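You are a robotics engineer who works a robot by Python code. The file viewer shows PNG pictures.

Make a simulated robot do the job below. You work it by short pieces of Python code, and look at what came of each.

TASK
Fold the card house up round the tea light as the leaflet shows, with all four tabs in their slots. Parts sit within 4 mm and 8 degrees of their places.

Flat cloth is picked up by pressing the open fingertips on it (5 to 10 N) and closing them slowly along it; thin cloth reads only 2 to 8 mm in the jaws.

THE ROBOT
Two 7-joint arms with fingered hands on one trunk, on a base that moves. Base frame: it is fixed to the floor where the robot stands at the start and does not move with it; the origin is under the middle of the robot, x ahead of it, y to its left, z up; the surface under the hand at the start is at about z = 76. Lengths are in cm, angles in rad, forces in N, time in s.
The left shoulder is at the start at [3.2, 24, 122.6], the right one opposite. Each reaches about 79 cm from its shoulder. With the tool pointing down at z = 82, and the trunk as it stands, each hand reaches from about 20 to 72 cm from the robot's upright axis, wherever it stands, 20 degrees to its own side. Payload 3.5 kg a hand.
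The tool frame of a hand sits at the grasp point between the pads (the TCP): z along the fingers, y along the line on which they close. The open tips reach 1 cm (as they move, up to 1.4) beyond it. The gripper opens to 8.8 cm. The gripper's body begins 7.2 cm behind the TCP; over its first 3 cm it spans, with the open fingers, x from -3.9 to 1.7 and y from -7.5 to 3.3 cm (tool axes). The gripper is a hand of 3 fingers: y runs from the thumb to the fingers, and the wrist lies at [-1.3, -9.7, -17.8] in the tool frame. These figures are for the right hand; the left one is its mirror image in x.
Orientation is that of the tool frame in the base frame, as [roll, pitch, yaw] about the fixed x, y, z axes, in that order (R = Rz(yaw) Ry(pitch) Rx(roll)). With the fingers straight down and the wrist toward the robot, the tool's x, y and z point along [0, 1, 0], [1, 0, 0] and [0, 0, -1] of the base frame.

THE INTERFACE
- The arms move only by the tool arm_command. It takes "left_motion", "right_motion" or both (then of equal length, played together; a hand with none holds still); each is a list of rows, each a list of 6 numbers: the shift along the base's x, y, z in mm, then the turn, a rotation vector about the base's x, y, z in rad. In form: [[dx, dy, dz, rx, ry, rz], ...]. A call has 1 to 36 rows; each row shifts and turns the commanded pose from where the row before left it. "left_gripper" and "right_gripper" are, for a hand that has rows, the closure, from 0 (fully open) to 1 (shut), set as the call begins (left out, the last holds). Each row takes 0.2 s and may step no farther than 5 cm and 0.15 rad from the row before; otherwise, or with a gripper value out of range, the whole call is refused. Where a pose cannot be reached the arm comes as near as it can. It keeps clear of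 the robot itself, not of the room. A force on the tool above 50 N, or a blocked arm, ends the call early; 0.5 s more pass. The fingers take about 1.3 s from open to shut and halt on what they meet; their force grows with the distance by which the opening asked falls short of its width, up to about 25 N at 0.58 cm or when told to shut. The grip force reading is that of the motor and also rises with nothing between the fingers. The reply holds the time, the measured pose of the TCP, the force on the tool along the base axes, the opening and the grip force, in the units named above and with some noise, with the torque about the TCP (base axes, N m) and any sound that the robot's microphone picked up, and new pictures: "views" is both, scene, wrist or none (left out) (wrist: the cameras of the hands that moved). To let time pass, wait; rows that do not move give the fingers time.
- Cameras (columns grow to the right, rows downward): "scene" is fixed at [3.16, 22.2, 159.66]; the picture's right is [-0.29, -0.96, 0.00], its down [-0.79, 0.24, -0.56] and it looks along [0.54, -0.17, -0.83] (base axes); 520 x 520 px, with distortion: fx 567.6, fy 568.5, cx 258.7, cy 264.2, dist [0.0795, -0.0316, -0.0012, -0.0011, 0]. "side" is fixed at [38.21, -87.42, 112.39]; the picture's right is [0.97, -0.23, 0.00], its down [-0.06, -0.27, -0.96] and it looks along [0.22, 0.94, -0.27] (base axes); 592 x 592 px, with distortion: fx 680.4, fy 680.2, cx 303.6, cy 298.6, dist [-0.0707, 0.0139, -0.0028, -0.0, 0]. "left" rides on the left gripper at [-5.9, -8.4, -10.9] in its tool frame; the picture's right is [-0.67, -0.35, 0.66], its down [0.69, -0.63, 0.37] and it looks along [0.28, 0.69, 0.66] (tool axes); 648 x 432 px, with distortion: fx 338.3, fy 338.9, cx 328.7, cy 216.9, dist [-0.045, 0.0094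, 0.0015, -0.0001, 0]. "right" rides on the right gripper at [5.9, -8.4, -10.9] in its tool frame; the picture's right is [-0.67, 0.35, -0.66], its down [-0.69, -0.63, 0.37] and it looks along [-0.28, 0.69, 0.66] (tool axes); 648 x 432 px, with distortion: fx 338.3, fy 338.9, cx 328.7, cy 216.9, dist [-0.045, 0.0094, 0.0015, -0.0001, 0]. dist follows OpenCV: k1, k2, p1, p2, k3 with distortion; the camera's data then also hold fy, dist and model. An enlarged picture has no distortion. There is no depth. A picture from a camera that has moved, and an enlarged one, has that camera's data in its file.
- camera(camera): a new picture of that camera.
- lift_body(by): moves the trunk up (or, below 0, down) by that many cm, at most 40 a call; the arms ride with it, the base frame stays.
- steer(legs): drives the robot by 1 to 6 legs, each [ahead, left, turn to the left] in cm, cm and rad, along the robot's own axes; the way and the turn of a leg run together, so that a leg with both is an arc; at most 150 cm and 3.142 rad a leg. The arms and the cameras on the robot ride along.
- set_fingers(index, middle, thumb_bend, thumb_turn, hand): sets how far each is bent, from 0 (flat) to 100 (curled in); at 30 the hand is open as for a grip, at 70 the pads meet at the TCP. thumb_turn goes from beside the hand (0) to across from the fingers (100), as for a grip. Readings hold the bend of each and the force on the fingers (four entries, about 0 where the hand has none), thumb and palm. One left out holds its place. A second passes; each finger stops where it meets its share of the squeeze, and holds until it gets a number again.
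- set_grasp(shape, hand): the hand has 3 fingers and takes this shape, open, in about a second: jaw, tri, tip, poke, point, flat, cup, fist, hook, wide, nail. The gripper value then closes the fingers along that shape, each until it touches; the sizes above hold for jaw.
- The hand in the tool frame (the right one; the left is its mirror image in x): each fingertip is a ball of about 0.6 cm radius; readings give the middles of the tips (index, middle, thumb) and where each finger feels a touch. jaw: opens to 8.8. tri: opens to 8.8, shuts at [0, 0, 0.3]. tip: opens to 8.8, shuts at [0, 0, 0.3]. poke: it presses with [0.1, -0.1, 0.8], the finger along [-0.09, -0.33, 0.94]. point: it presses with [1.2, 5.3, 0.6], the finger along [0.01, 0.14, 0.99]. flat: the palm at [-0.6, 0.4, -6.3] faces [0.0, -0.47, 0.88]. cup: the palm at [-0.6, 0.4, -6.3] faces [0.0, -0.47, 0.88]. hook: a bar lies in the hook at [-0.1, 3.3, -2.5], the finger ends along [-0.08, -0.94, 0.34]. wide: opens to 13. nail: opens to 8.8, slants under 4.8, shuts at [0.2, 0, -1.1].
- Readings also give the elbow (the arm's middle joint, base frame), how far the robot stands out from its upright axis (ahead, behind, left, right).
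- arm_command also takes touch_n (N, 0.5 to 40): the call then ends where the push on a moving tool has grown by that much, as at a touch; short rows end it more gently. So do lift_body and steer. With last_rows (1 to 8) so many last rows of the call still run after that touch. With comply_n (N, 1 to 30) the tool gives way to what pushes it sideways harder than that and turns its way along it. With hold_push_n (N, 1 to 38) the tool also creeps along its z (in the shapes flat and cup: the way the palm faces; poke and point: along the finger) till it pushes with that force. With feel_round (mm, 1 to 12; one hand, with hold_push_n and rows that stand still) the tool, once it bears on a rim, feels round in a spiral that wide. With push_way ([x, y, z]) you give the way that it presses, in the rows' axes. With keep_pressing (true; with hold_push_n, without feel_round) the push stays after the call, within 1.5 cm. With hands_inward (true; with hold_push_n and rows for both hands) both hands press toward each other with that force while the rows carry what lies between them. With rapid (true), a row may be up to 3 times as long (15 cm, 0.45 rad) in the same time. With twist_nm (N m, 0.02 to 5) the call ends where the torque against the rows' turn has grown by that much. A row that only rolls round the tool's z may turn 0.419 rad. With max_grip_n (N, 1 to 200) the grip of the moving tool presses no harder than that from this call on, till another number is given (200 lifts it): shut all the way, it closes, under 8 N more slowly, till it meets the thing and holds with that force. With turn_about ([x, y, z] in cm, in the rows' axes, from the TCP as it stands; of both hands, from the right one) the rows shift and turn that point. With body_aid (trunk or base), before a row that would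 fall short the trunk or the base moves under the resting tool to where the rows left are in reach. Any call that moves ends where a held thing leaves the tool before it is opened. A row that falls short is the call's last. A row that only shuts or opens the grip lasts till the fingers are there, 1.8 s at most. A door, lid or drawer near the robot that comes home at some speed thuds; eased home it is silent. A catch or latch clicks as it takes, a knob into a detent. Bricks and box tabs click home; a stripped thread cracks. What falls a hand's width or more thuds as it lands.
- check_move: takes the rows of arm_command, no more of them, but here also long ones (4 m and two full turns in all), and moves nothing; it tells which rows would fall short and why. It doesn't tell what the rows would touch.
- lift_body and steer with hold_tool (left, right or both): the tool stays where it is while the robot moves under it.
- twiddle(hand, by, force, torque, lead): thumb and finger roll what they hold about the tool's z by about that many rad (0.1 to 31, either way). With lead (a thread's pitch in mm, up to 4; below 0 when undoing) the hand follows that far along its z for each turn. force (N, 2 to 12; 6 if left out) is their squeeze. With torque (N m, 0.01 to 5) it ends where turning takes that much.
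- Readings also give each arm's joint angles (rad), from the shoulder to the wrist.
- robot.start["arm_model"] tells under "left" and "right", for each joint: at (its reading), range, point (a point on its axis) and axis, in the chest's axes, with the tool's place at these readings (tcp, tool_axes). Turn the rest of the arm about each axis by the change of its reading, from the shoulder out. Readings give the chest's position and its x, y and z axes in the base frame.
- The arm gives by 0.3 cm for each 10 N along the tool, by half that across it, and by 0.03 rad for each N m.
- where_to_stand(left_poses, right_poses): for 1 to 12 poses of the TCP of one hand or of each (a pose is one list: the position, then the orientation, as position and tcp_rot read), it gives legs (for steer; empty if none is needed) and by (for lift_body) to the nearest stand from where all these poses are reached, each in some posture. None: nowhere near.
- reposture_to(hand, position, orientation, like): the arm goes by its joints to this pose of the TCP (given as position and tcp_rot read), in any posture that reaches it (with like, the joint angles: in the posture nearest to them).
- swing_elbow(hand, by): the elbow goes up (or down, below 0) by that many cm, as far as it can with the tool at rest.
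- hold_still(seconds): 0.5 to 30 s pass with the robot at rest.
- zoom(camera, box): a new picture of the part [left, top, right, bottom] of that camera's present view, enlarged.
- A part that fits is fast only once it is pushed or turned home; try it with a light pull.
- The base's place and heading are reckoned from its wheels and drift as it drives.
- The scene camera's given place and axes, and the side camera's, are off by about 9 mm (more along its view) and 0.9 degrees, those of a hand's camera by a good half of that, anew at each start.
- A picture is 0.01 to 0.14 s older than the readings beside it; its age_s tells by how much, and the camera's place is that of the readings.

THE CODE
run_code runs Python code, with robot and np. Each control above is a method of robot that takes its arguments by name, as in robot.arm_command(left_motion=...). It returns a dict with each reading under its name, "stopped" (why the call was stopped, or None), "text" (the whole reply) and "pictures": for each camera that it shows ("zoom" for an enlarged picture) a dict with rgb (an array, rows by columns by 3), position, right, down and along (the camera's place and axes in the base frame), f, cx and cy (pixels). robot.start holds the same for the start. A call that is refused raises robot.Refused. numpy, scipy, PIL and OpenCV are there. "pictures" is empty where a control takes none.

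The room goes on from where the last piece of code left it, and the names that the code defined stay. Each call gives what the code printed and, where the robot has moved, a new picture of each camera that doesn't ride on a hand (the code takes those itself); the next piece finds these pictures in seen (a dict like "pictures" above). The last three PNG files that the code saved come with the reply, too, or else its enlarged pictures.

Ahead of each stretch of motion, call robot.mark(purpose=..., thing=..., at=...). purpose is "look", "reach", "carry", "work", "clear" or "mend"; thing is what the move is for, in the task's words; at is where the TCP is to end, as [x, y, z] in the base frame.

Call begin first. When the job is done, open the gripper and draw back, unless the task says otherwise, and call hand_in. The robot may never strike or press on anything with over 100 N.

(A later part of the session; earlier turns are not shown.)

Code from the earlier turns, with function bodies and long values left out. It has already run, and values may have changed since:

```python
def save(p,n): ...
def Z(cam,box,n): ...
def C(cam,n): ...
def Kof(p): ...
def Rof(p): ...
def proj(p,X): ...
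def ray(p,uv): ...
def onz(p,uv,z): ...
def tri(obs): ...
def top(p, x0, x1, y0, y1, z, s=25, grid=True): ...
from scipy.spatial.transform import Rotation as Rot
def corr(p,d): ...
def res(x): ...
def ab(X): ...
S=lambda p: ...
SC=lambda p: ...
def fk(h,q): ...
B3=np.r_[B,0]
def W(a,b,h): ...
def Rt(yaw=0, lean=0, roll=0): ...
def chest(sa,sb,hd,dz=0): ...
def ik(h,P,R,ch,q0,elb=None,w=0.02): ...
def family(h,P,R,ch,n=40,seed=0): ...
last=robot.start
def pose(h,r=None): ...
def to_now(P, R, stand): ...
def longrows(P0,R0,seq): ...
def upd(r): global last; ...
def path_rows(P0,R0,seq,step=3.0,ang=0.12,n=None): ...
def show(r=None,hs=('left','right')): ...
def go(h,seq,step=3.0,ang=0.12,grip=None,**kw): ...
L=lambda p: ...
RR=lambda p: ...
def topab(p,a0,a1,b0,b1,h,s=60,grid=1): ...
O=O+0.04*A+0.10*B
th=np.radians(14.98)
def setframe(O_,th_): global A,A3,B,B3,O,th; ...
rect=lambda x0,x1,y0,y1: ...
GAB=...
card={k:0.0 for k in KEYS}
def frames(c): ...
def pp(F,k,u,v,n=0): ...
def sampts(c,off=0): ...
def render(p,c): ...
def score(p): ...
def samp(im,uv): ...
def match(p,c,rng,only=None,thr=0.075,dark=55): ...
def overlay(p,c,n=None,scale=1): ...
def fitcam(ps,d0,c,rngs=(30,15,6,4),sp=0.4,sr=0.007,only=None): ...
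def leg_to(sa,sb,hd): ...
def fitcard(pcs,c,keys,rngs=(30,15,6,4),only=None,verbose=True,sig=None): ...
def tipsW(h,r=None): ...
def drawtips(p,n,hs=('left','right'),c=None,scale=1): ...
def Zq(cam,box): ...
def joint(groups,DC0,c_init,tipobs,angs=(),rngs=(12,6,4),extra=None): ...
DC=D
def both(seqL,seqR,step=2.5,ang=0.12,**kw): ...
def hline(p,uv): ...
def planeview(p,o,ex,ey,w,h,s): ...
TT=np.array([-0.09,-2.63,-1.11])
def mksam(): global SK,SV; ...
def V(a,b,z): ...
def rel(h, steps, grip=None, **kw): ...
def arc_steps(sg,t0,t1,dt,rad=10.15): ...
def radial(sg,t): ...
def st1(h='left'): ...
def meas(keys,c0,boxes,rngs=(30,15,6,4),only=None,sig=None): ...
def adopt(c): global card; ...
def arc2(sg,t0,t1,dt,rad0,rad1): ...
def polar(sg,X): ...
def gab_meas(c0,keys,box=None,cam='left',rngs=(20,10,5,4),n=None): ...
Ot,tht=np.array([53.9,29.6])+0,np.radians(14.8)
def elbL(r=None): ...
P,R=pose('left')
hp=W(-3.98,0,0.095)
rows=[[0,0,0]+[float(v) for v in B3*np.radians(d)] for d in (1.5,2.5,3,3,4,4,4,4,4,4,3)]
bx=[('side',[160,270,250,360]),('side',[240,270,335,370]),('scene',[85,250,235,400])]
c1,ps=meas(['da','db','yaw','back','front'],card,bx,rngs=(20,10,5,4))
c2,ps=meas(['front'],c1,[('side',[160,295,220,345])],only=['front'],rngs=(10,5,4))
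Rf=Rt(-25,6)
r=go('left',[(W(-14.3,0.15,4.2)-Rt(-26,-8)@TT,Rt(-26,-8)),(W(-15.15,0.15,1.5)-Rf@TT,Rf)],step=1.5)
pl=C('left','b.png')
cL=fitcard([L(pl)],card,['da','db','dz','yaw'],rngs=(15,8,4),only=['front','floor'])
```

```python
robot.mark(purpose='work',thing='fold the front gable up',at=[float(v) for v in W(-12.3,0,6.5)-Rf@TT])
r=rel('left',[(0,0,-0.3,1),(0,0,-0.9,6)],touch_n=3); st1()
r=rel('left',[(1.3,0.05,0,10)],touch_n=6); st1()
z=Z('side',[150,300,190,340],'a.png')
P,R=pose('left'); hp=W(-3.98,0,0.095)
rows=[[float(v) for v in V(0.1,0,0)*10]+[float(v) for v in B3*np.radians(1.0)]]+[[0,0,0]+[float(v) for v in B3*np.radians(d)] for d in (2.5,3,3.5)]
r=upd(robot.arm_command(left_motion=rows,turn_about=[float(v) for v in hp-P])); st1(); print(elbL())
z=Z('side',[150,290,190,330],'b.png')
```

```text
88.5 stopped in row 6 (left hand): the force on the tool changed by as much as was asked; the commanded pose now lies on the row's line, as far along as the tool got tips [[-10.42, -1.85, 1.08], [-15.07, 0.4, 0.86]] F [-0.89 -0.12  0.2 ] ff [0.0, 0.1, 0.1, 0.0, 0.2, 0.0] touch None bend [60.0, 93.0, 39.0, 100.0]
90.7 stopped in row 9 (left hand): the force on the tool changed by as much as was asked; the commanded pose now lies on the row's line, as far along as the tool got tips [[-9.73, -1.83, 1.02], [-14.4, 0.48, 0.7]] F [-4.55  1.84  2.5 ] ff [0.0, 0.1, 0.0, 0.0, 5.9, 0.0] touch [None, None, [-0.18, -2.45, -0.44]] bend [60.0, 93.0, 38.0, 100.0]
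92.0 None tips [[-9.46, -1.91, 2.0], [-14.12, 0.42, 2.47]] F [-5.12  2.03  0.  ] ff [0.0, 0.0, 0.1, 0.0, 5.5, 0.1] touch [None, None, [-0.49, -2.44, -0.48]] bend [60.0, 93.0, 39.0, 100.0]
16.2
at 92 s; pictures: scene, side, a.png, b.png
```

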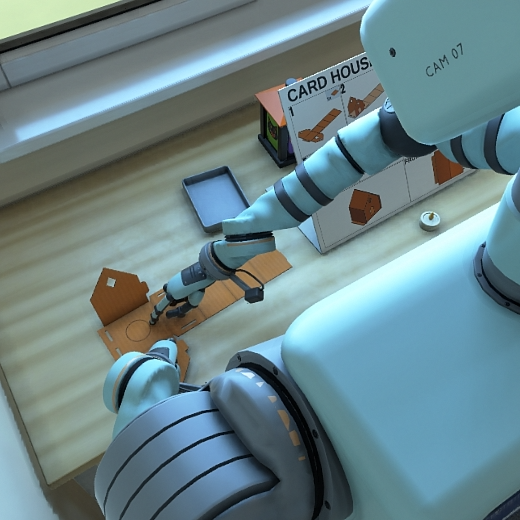

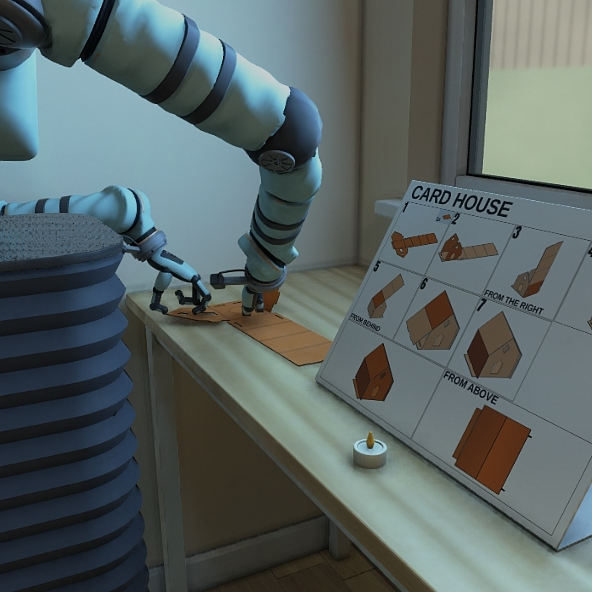

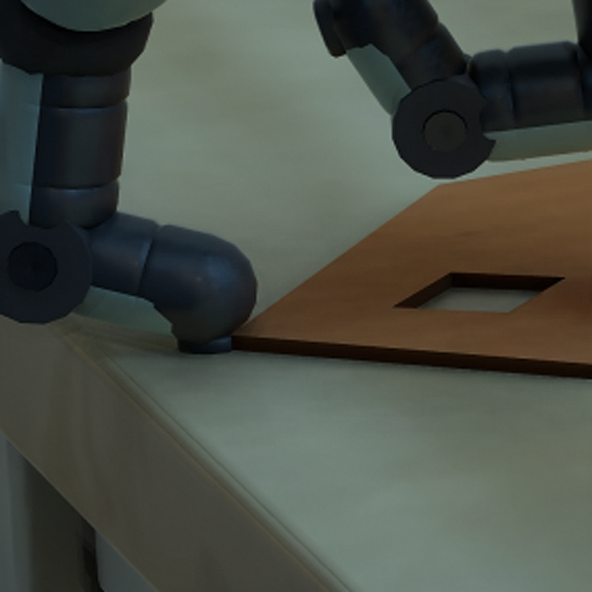

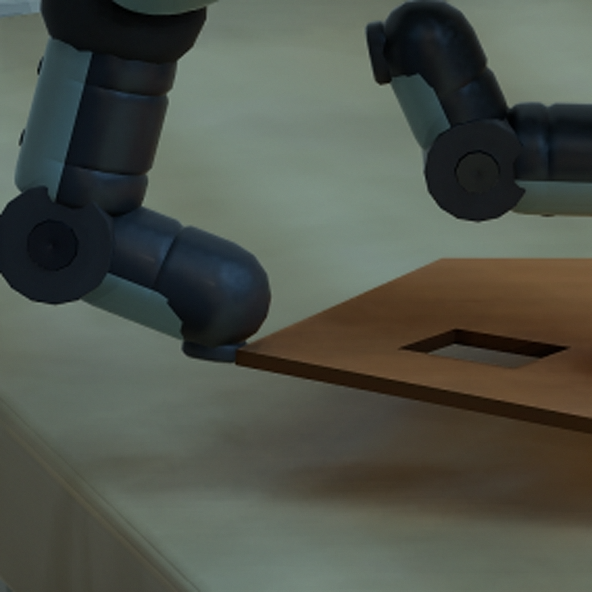

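```python
P,R=pose('left')
rows=[[float(v) for v in V(0.012,-0.012,-0.005)*10]+[float(v) for v in B3*np.radians(d)] for d in (3,4,4.5,4.5,4.5,4)]
r=upd(robot.arm_command(left_motion=rows,turn_about=[float(v) for v in hp-P])); st1(); print(elbL())
c1,ps=meas(['front'],{**card,'front':34},[('side',[155,260,245,350])],only=['front'],rngs=(40,20,8,4)); overlay(ps[0],c1,'a.png',1.5)
```

```text
93.7 None tips [[-8.07, -2.24, 4.09], [-12.15, -0.26, 6.61]] F [-5.28  2.82  2.9 ] ff [0.1, 0.0, 0.0, 0.0, 6.7, 0.0] touch [None, None, [-0.85, -2.31, -0.61]] bend [60.0, 93.0, 39.0, 100.0]
16.6
n [34] med 1.39 {'front': 34.15}
at 94 s; pictures: scene, side, a.png
```

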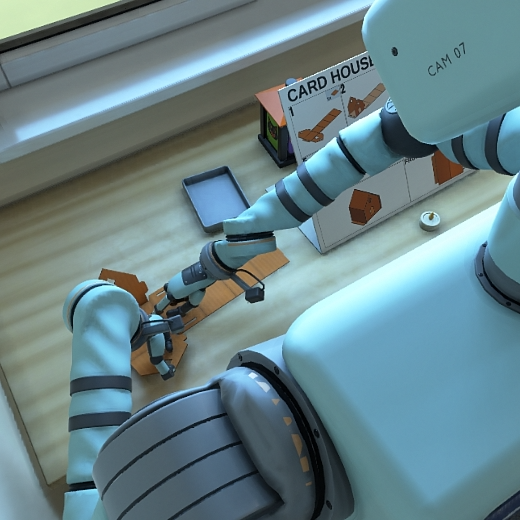

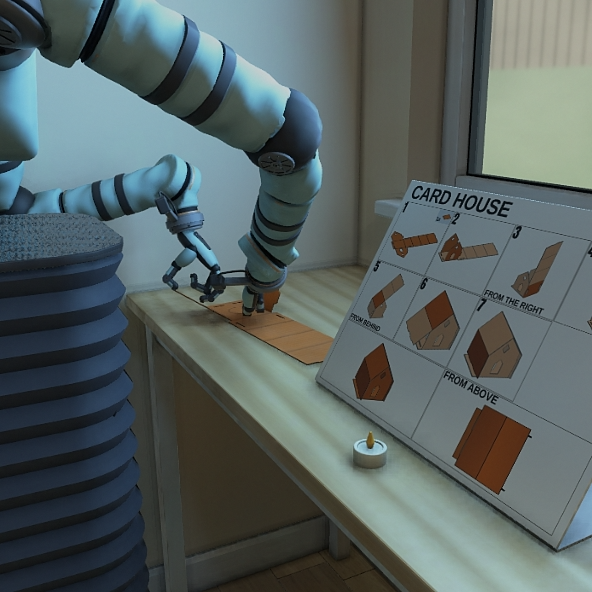

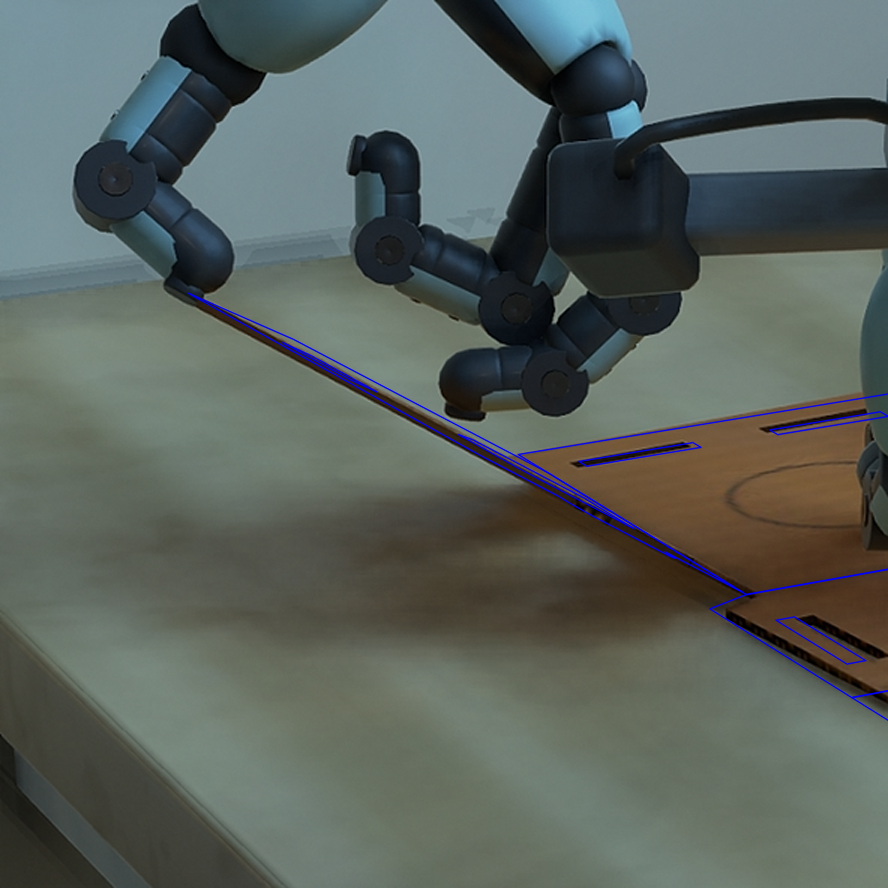

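```python
r=rel('left',[(-0.9,0.3,0.4,2)]); st1(); print(elbL())
bx=[('side',[160,270,250,360]),('side',[240,270,335,370]),('scene',[85,250,235,400])]
c1,ps=meas(['da','db','yaw'],{**card,'front':12,'yaw':2.5},bx,rngs=(30,15,6,4),only=['floor','wall','r1','r2','w2'])
c1=fitcard(ps,c1,['da','db','yaw','front','back'],rngs=(30,15,6,4)); overlay(ps[0],c1,'a.png',1.5); overlay(ps[2],c1,'b.png',1.5); show()
```

```text
94.6 None tips [[-8.43, -2.27, 4.53], [-12.38, -0.21, 6.92]] F [ 0.51 -0.06 -0.6 ] ff [0.0, 0.0, 0.1, 0.0, 0.0, 0.1] touch None bend [60.0, 93.0, 40.0, 100.0]
17.1
n [55, 134, 71] med 0.46 {'da': -0.07, 'db': -0.18, 'yaw': 3.06}
n [120, 152, 258] med 0.59 {'da': -0.06, 'db': -0.14, 'yaw': 2.99, 'front': 10.93, 'back': 68.24}
t 94.6 stopped: None []
  left tcp [-10.84  -1.18   4.76] F(a,b,z) [ 0.5 -0.1 -0.6] open 4.02 ff [0.0, 0.0, 0.1, 0.0, 0.0, 0.1] elbow [-34.71  18.99  94.88] q [ 0.1   0.42 -0.3   1.97  1.26 -1.96  0.86]
    tips [[-8.43, -2.27, 4.53], [-8.93, -0.22, 8.14], [-12.38, -0.21, 6.92]] bend [60.0, 93.0, 40.0, 100.0]
  right tcp [-0.94 -8.46 -0.25] F(a,b,z) [ 0.3 -0.5 22.2] open 0.01 ff [22.8, 0.0, 0.0, 0.1, 0.1, 0.0] elbow [-13.91 -40.32 109.91] q [ 1.21  0.22 -1.84  1.16 -2.35  0.16 -2.6 ]
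    tips [[-0.18, -3.01, 0.78], [-0.69, -10.04, 4.48], [-1.35, -5.82, 2.3]] bend [28.0, 100.0, 100.0, 88.0]
at 95 s; hardest press of base, trunk or arm so far: 39 N; pictures: scene, side, a.png, b.png
```

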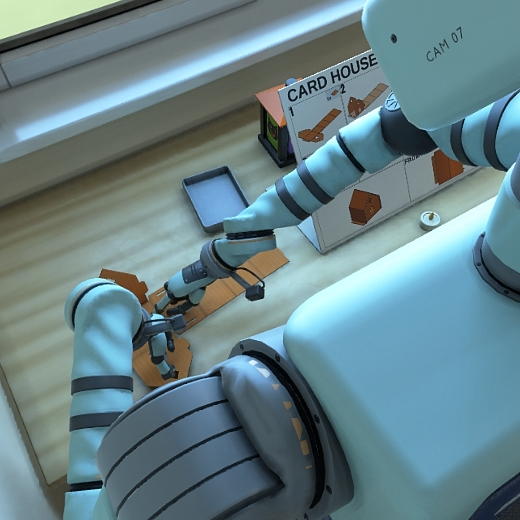

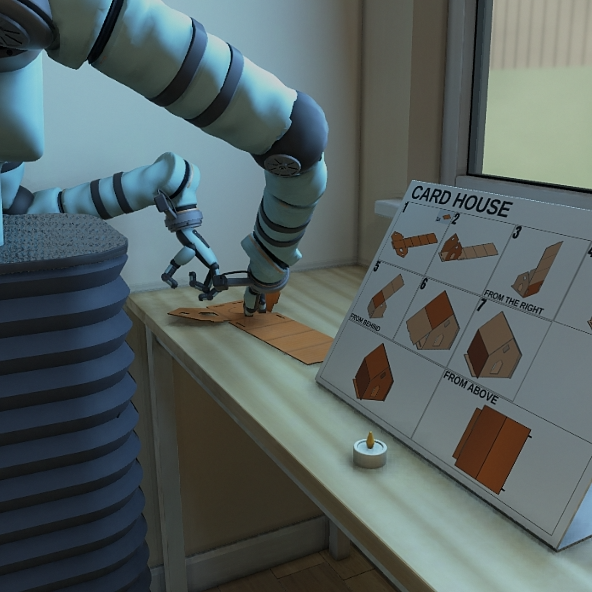

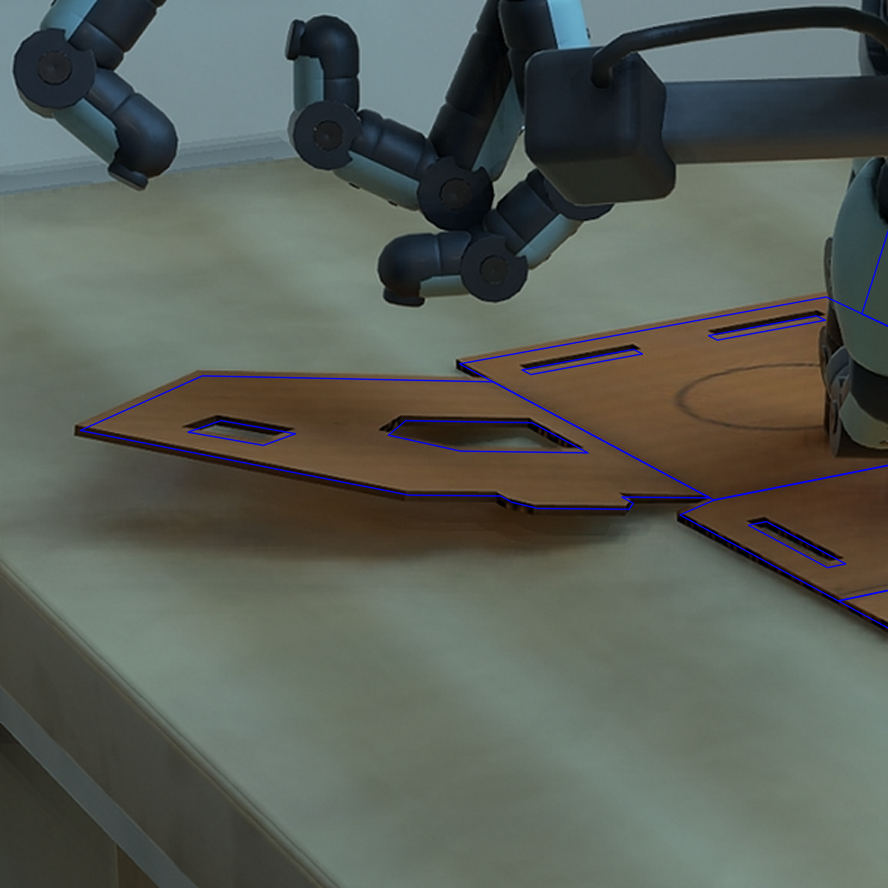

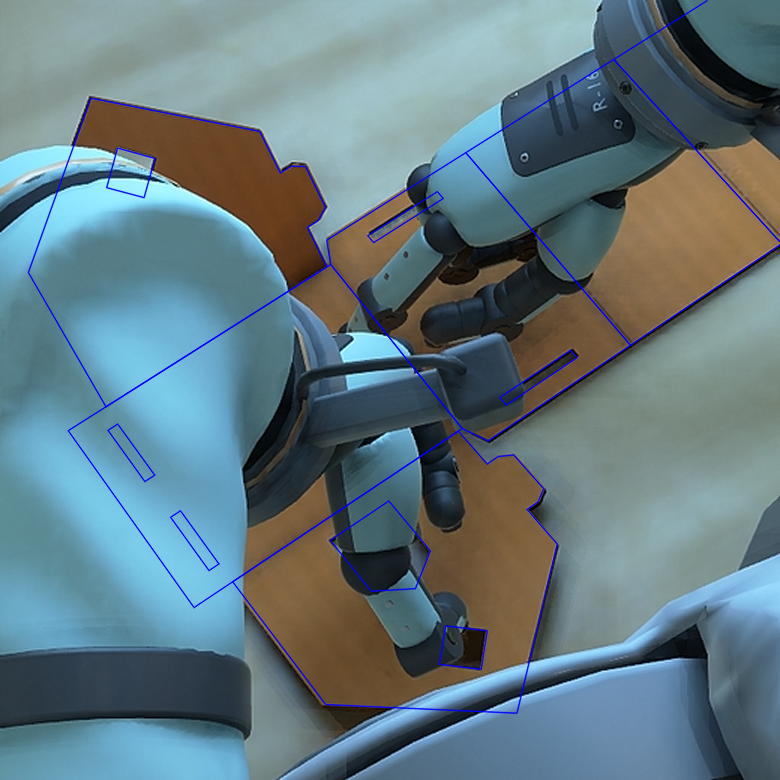

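```python
adopt(c1); card['back']=68.5
def chnow(): return (np.array(last['chest axes']).T,np.array(last['chest position']))
def btab(e): return round(float((np.array(e)[:2]-Ot)@[-np.sin(tht),np.cos(tht)]),1)
print(last['chest position'],last['chest axes'],last['robot x, y, heading'],last['stands out'])
P,R=pose('left'); q0=np.array(last['left_joint angles']); e0=np.array(last['left_elbow'])
for d in (0,-3,-6,-9,-12):
    q,e,pts=ik('left',P,R,chnow(),q0,elb=e0+d*B3,w=0.05); print(d,np.round(q,2),round(e,2),btab(pts[3]),np.round(pts[3],1))
```

```text
[16.49, -0.28, 122.77] [[0.9649, 0.2542, -0.0658], [-0.2543, 0.9671, 0.006], [0.0652, 0.011, 0.9978]] [17.38, 0.66, 0.256] [45.5, 26.4, 41.9, 31.2]
0 [ 0.11  0.44 -0.32  1.96  1.27 -1.93  0.86] 0.0 16.7 [15.2 36.7 95.4]
-3 [ 0.08  0.35 -0.25  1.96  1.25 -2.01  0.83] 0.0 14.5 [15.  34.4 94.4]
-6 [ 0.06  0.25 -0.18  1.96  1.22 -2.09  0.78] 0.01 11.9 [15.1 31.6 93.5]
-9 [ 0.05  0.14 -0.1   1.96  1.18 -2.18  0.72] 0.01 8.8 [15.4 28.5 92.9]
-12 [ 0.04  0.02 -0.01  1.95  1.12 -2.25  0.65] 0.01 5.3 [16.  25.1 92.6]
at 95 s; hardest press of base, trunk or arm so far: 39 N; pictures: none, as the robot has not moved
```

```python
robot.mark(purpose='mend',thing='take the left elbow off the wall',at=[float(v) for v in pose('left')[0]])
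r=upd(robot.swing_elbow(hand='left',by=-2.2)); show(); print(elbL(),r['chest position'],r['stands out'],r['text'][:200])
bx=[('side',[160,270,250,360]),('side',[240,270,335,370]),('scene',[85,250,235,400])]
c1,ps=meas(['da','db','yaw','front','back'],card,bx,rngs=(15,6,4))
```

```text
t 95.6 stopped: None []
  left tcp [-11.13   0.1    4.72] F(a,b,z) [ 0.3 -0.1  0.1] open 3.93 ff [0.0, 0.0, 0.0, 0.0, 0.1, 0.0] elbow [-36.01  14.26  92.89] q [ 0.05  0.19 -0.13  1.96  1.19 -2.15  0.75]
    tips [[-8.77, -1.1, 4.49], [-9.18, 0.98, 8.1], [-12.74, 1.21, 6.83]] bend [60.0, 93.0, 39.0, 100.0]
  right tcp [-1.46 -7.98 -0.06] F(a,b,z) [ 0.4 -3.  23.5] open 8.06 ff [23.6, 0.0, 0.0, 0.0, 0.0, 0.0] elbow [-15.9  -39.31 109.87] q [ 1.22  0.22 -1.84  1.16 -2.34  0.15 -2.6 ]
    tips [[-0.16, -2.99, 0.58], [-1.3, -9.56, 4.67], [-1.74, -5.31, 2.48]] bend [30.0, 100.0, 100.0, 88.0]
10.2 [15.82, 0.3, 122.77] [45.3, 26.4, 34.9, 30.6] t: 95.6
left_position: [43.23, 25.84, 80.61]
left_tcp_rot: [-2.69, 0.239, 1.534]
left_wrist_force: [0.3, 0.0, 0.1]
left_torque: [0.03, 0.02, 0.02]
left_opening: 3.93
left_grasp_force: 0.2
left_shape: 
n [118, 144, 207] med 0.46 {'da': -0.0, 'db': 0.0, 'yaw': -0.03, 'front': 10.94, 'back': 68.21}
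at 96 s; hardest press of base, trunk or arm so far: 39 N; pictures: scene, side, 215_zoom.png, 216_zoom.png, 217_zoom.png
```

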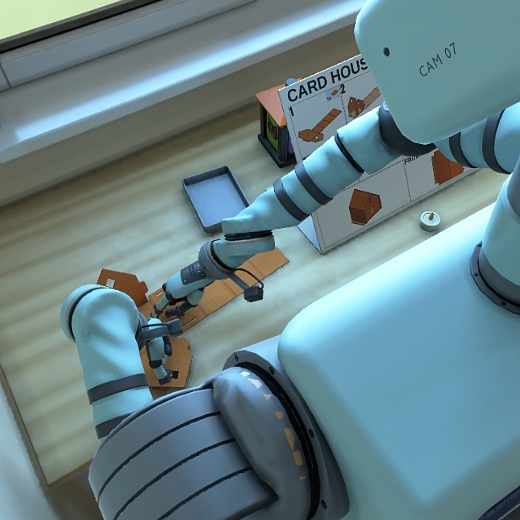

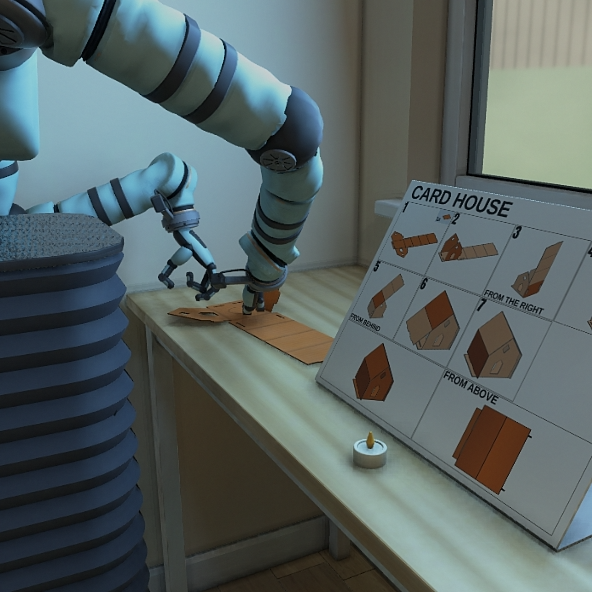

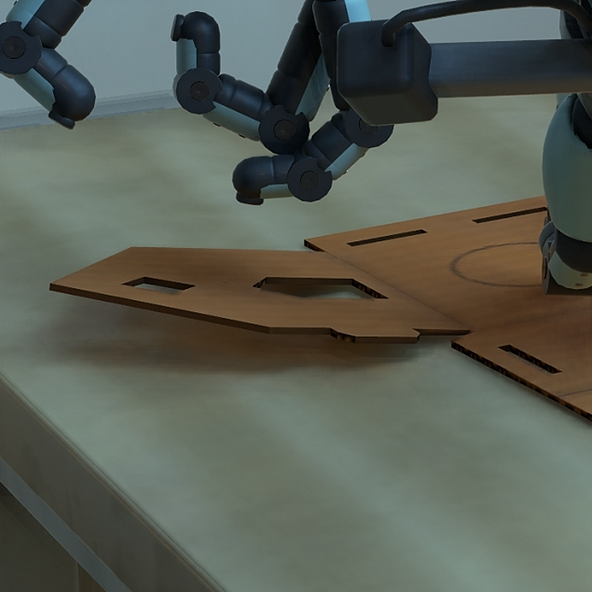

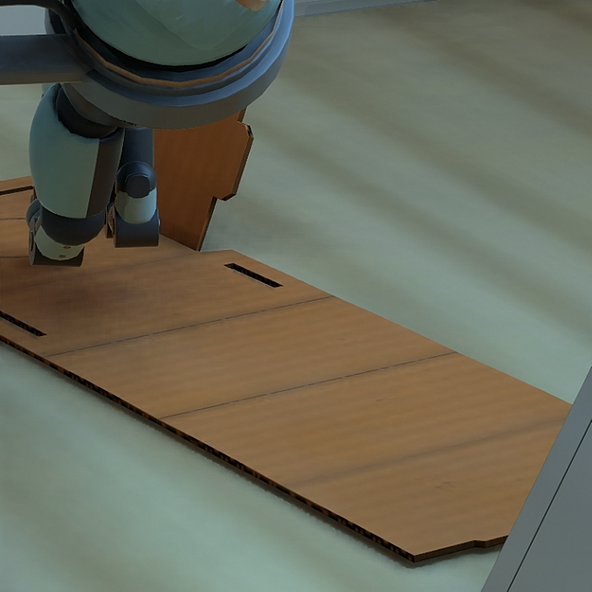

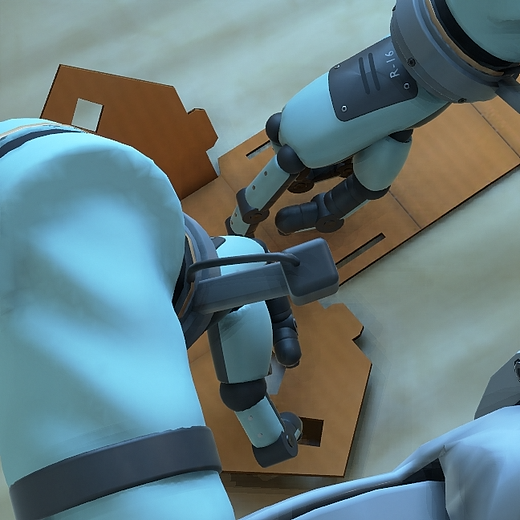

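```python
card['front']=10.9
Rf=Rt(-34,10)
seq=[(W(-14.6,0.3,4.5)-Rt(-32,-8)@TT,Rt(-32,-8)),(W(-15.0,0.05,1.75)-Rf@TT,Rf)]
print(robot.check_move(left_motion=longrows(*pose('left'),seq))['text'])
Pq=seq[1][0]; cam=Pq+Rf@np.array([-5.9,-8.4,-10.9]); x,y,hd=last['robot x, y, heading']
print('cam in robot frame',Rot.from_rotvec([0,0,-hd]).apply(cam-[x,y,0]))
q,e,pts=ik('left',Pq,Rf,chnow(),np.array(last['left_joint angles'])); print(np.round(q,2),btab(pts[3]),pts[3][2])
for d in (-3,-6):
    q,e,p2=ik('left',Pq,Rf,chnow(),q,elb=pts[3]+d*B3,w=0.05); print(np.round(q,2),btab(p2[3]),p2[3][2], Rot.from_rotvec([0,0,-hd]).apply(p2[[3,4,5]]-[x,y,0]).round(1).tolist())
```

```text
every row is in reach
left fingertips at the last pose, as now bent (base frame): [[44.6, 23.3, 78.4], [41.6, 24.8, 80.8], [39.6, 24.4, 77.7]]
cam in robot frame [18.39005943 15.42322356 86.2836122 ]
[-0.34  0.3  -0.33  2.07  0.55 -0.91  0.03] 13.2 95.07270676189738
[-0.37  0.2  -0.27  2.07  0.6  -0.95 -0.09] 10.5 94.7167704305313 [[-8.5, 29.1, 94.7], [0.5, 27.3, 92.2], [19.5, 22.9, 92.8]]
[-0.4   0.1  -0.2   2.07  0.65 -1.   -0.22] 7.4 94.52005117588945 [[-9.0, 26.1, 94.5], [0.2, 25.1, 92.0], [19.5, 22.9, 92.8]]
at 96 s; hardest press of base, trunk or arm so far: 39 N; pictures: scene, side
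```

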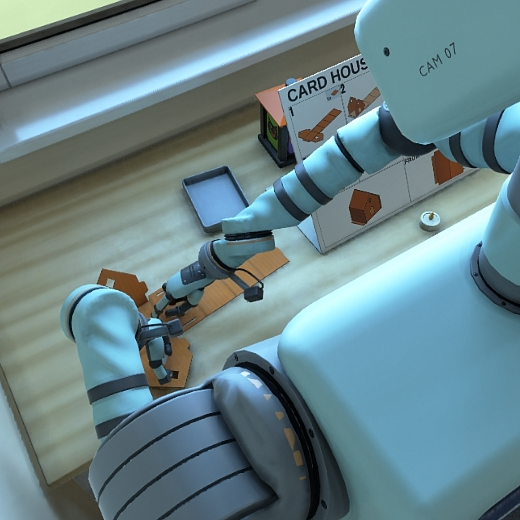

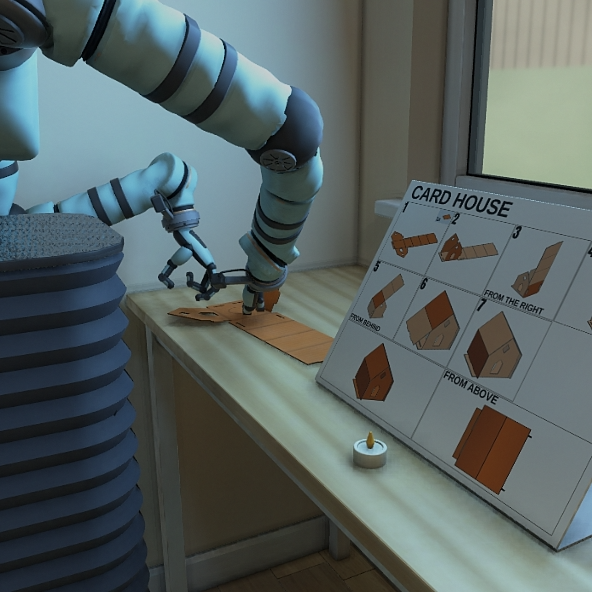

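```python
Rf=Rt(-36,9)
robot.mark(purpose='reach',thing='front gable',at=[float(v) for v in W(-14.9,0.05,1.75)-Rf@TT])
r=go('left',[(W(-14.6,0.3,4.5)-Rt(-33,-8)@TT,Rt(-33,-8))],step=1.5); st1(); print(elbL())
if elbL()<13.5:
    r=go('left',[(W(-14.9,0.05,1.75)-Rf@TT,Rf)],step=1.2); st1(); print(elbL())
z=Z('side',[148,285,198,335],'a.png'); z=Z('left',[290,250,430,380],'b.png')
```

```text
96.9 None tips [[-10.29, -2.59, 3.52], [-14.55, 0.16, 4.43]] F [-0.13  0.48  0.5 ] ff [0.1, 0.0, 0.0, 0.0, 0.1, 0.0] touch None bend [60.0, 93.0, 39.0, 100.0]
12.5
98.0 None tips [[-10.87, -2.73, 2.56], [-15.05, 0.21, 1.9]] F [-0.8  -0.12  0.  ] ff [0.0, 0.0, 0.1, 0.0, 0.0, 0.1] touch None bend [60.0, 93.0, 39.0, 100.0]
15.3
at 98 s; hardest press of base, trunk or arm so far: 39 N; pictures: scene, side, a.png, b.png
```

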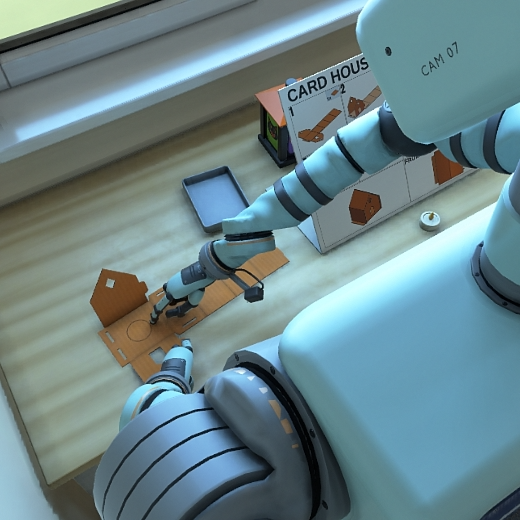

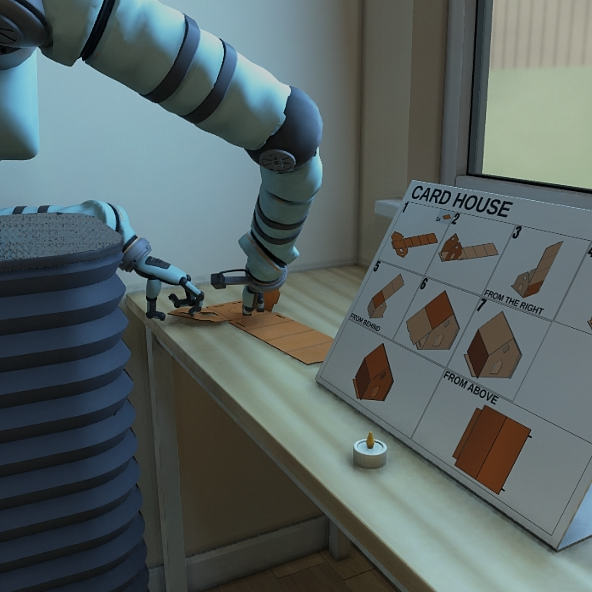

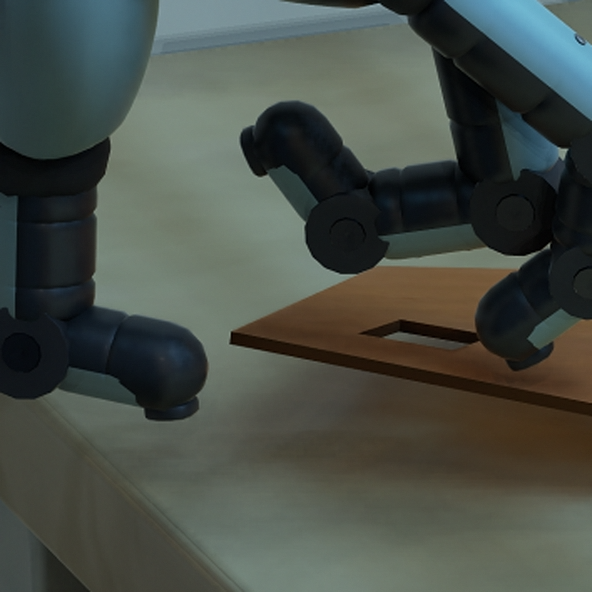

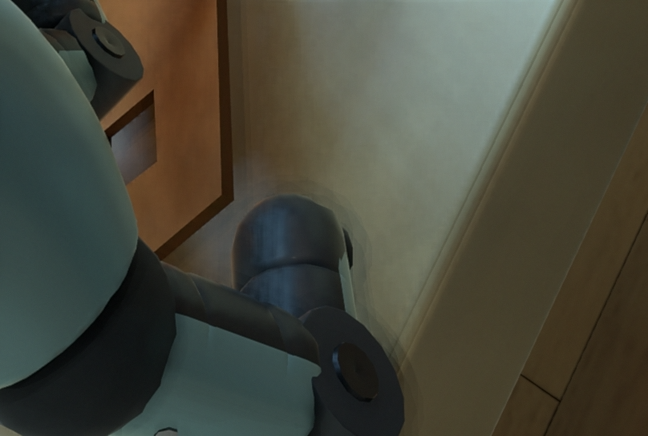

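```python
robot.mark(purpose='mend',thing='keep the left elbow off the wall',at=[float(v) for v in pose('left')[0]])
r=upd(robot.swing_elbow(hand='left',by=-0.7)); print(elbL()); st1()
def ballpos(sg,rho,phi,b=0.0): return W(sg*(3.98+rho*np.cos(np.radians(phi))),b,0.095+rho*np.sin(np.radians(phi)))
robot.mark(purpose='work',thing='fold the front gable up',at=[float(v) for v in ballpos(-1,9.2,100)-Rt(-14,9)@TT])
def tw(X,R,tip,stp=None): return (X-R@tip,R) if stp is None else (X-R@tip,R,stp)
seq=[tw(W(-14.4,0.05,1.62),Rf,TT),tw(ballpos(-1,10.1,10.5),Rt(-35,9),TT),tw(ballpos(-1,9.7,16),Rt(-33,9),TT),tw(ballpos(-1,9.4,24),Rt(-30,8),TT),tw(ballpos(-1,9.25,33),Rt(-26,8),TT),tw(ballpos(-1,9.2,42),Rt(-21,8),TT)]
r=go('left',seq,step=1.7,touch_n=6); st1(); print(elbL(),polar(-1,tipsW('left')[2]))
z=Z('side',[155,260,245,350],'a.png')
```

```text
14.1
98.5 None tips [[-10.88, -2.75, 2.55], [-15.06, 0.19, 1.89]] F [-0.82 -0.43  0.6 ] ff [0.0, 0.0, 0.0, 0.1, 0.0, 0.0] touch None bend [60.0, 93.0, 39.0, 100.0]
101.7 None tips [[-6.08, -2.04, 6.71], [-10.72, -0.27, 6.25]] F [-0.15 -0.37 -0.6 ] ff [0.0, 0.0, 0.0, 0.0, 0.6, 0.1] touch [None, None, [0.14, -2.2, -1.5]] bend [60.0, 93.0, 40.0, 100.0]
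10.5 (np.float64(9.124624966110824), np.float64(42.38256498005413))
at 102 s; hardest press of base, trunk or arm so far: 39 N; pictures: scene, side, a.png
```

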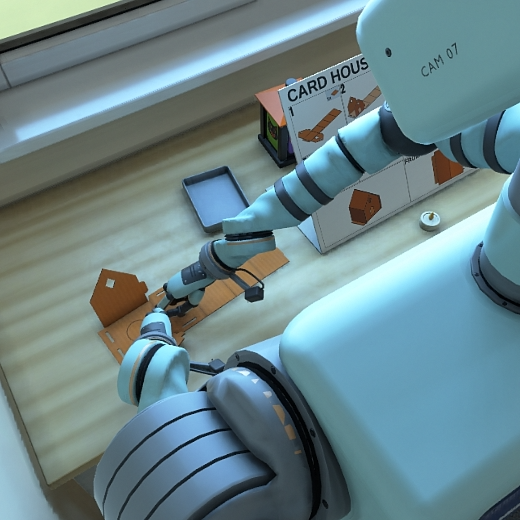

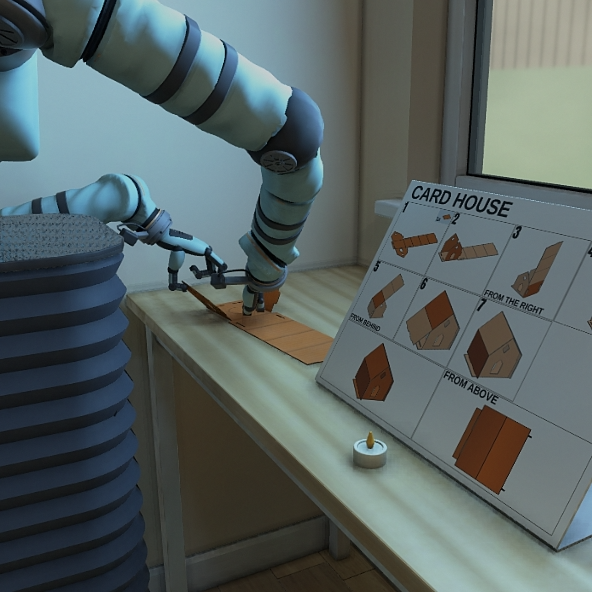

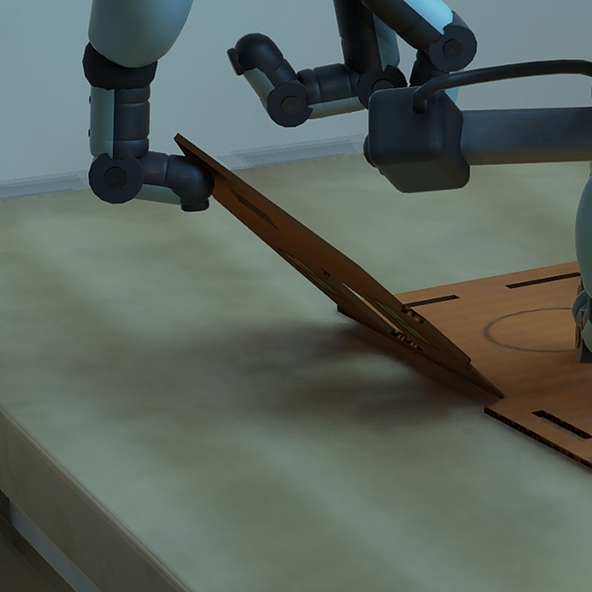

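```python
r=rel('left',[(0,0.2,0,1)][:0]+[(s_[0],0.025,s_[2],1) for s_ in arc2(-1,42.4,100,7.5,9.12,9.2)]); st1(); print(elbL(),polar(-1,tipsW('left')[2]))
bx=[('side',[185,240,275,330]),('scene',[85,250,235,400])]
pr=C('right','b.png')
ps=[corr(Zq(c_,b_),DC[c_]) for c_,b_ in bx]
cmax=fitcard([RR(pr)],{**card,'front':104},['da','db','dz','yaw','front'],rngs=(20,10,5,4)); overlay(RR(pr),cmax,'b.png',1.5)
c_=fitcard(ps[:1],{**card,'front':104},['front'],rngs=(20,10,5,4),only=['front']); overlay(ps[0],c_,'a.png',1.5)
robot.mark(purpose='work',thing='let the front gable spring back',at=[float(v) for v in ballpos(-1,9.2,58)-Rt(-21,8)@TT])
r=rel('left',arc2(-1,100,58,8.5,9.2,9.2)); st1(); print(elbL())
pr=C('right','c.png')
c1=fitcard([RR(pr)],{**cmax,'front':69},['da','db','dz','yaw','front'],rngs=(20,10,5,4)); overlay(RR(pr),c1,'c.png',1.5)
p=S(Zq('side',[170,245,260,335])); c_=fitcard([p],{**card,'front':69},['front'],rngs=(20,10,5,4),only=['front'])
```

```text
104.0 None tips [[2.13, -1.59, 9.65], [-2.77, 0.11, 9.2]] F [-0.65  0.26  0.3 ] ff [0.1, 0.1, 0.0, 0.0, 0.4, 0.0] touch [None, None, [-0.01, -2.28, -0.5]] bend [60.0, 93.0, 39.0, 100.0]
11.7 (np.float64(9.180792148878417), np.float64(97.57344099894215))
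n [286] med 0.27 {'da': 0.12, 'db': 0.11, 'dz': -0.12, 'yaw': -0.07, 'front': 103.1}
n [70] med 1.09 {'front': 103.28}
105.4 None tips [[-4.27, -1.66, 8.37], [-9.09, 0.26, 8.01]] F [ 0.5   0.99 -0.1 ] ff [0.0, 0.0, 0.0, 0.1, 0.1, 0.0] touch None bend [60.0, 93.0, 39.0, 100.0]
11.5
n [196] med 0.19 {'da': 0.13, 'db': 0.11, 'dz': -0.11, 'yaw': -0.16, 'front': 65.03}
n [86] med 0.76 {'front': 65.12}
at 105 s; hardest press of base, trunk or arm so far: 39 N; pictures: scene, side, b.png, a.png, c.png
```

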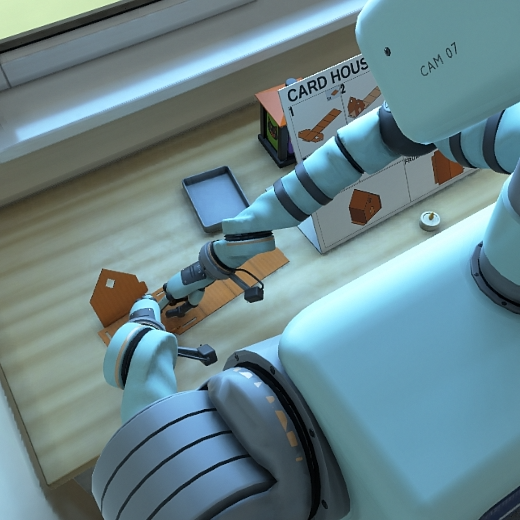

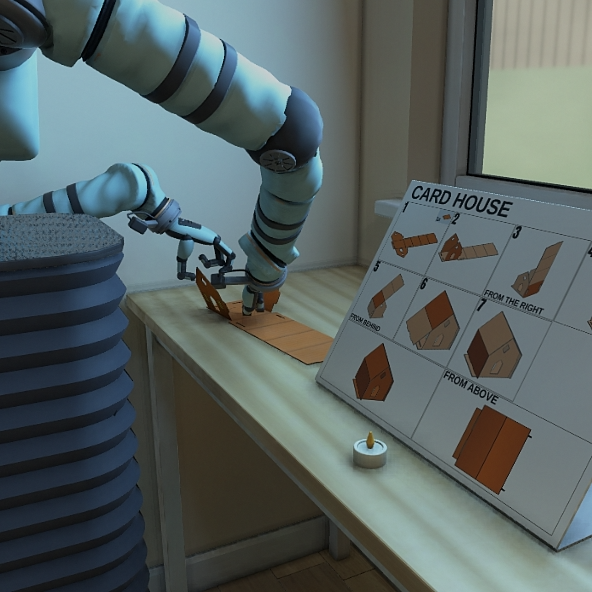

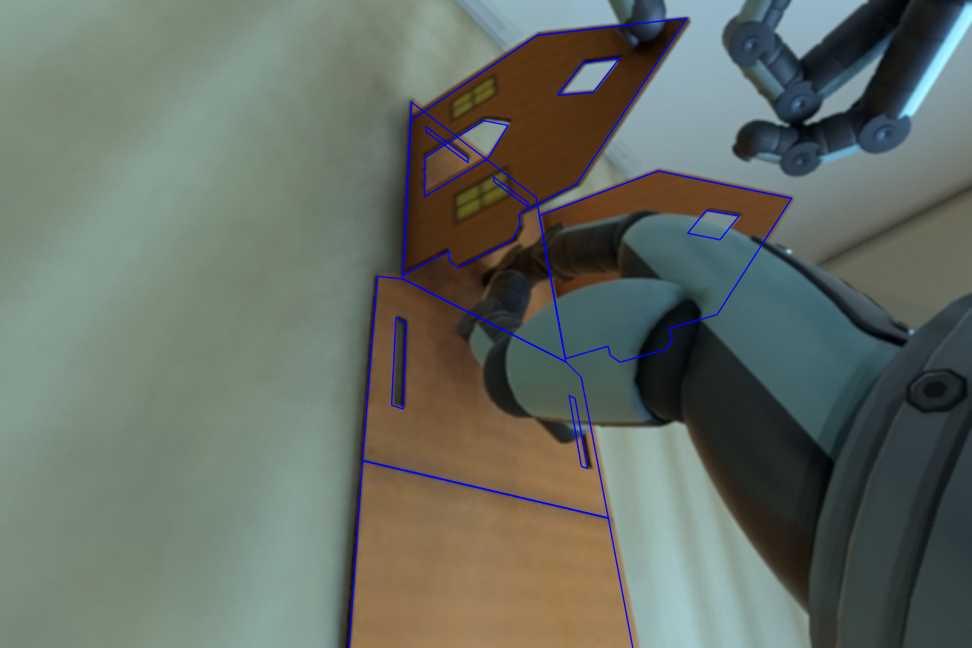

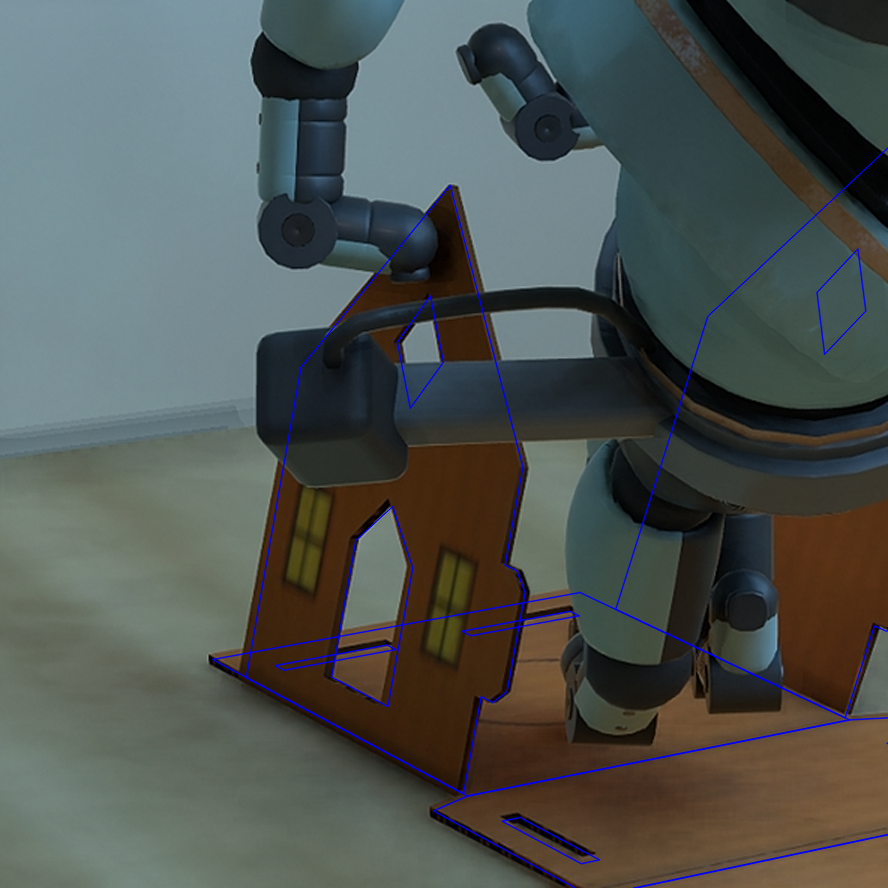

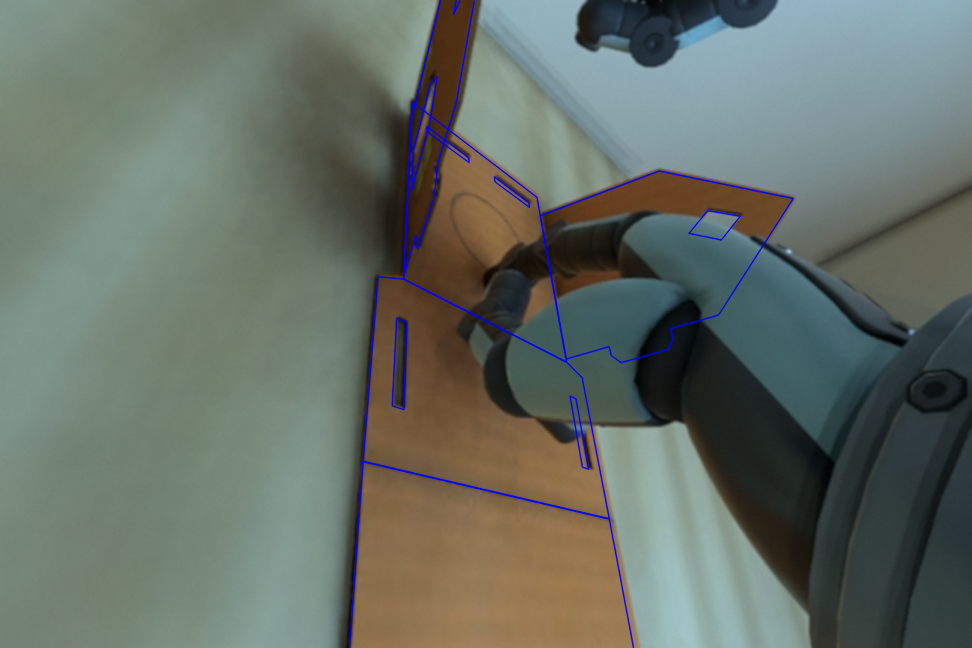

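```python
card['front']=65.0
P,R=pose('right')
robot.mark(purpose='reach',thing='hold the card house down beside the crease',at=[float(v) for v in P+V(0.6,-3.7,0)])
r=rel('right',[(0,0,1.5,2),(0.6,-3.7,0.1,3)]); st1('right')
r=rel('right',[(0,0,-1.6,6)],touch_n=3); st1('right')
r=upd(robot.arm_command(right_motion=[[0]*6]*3,hold_push_n=8,keep_pressing=True,push_way=[0,0,-1])); st1('right')
bx=[('side',[160,245,260,345]),('side',[240,270,335,370]),('scene',[85,250,235,400])]
c1,ps=meas(['da','db','yaw','front','back'],card,bx,rngs=(15,6,4)); adopt(c1)
```

```text
106.8 None tips [[0.29, -7.05, 0.82], [-1.16, -8.96, 2.95]] F [-0.42 -0.8   0.9 ] ff [0.2, 0.0, 0.0, 0.0, 0.0, 0.0] touch None bend [34.0, 100.0, 100.0, 88.0]
108.0 stopped in row 4 (right hand): the force on the tool changed by as much as was asked; the commanded pose now lies on the row's line, as far along as the tool got tips [[0.43, -6.53, 0.91], [-1.2, -8.99, 2.6]] F [ 0.54 -0.54  2.2 ] ff [1.2, 0.1, 0.0, 0.0, 0.0, 0.0] touch [[1.13, 5.32, 0.44], None, None] bend [29.0, 100.0, 100.0, 88.0]
109.0 None tips [[0.26, -6.56, 0.8], [-1.26, -9.15, 2.45]] F [ 0.13 -0.91  4.43] ff [5.1, 0.0, 0.0, 0.1, 0.0, 0.1] touch [[1.19, 5.41, 0.28], None, None] bend [28.0, 100.0, 100.0, 88.0]
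n [40, 132, 62] med 0.35 {'da': 0.37, 'db': 0.09, 'yaw': -1.6, 'front': 64.89, 'back': 67.39}
at 109 s; hardest press of base, trunk or arm so far: 39 N; pictures: scene, side, 241_zoom.png, 242_zoom.png, 243_zoom.png
```

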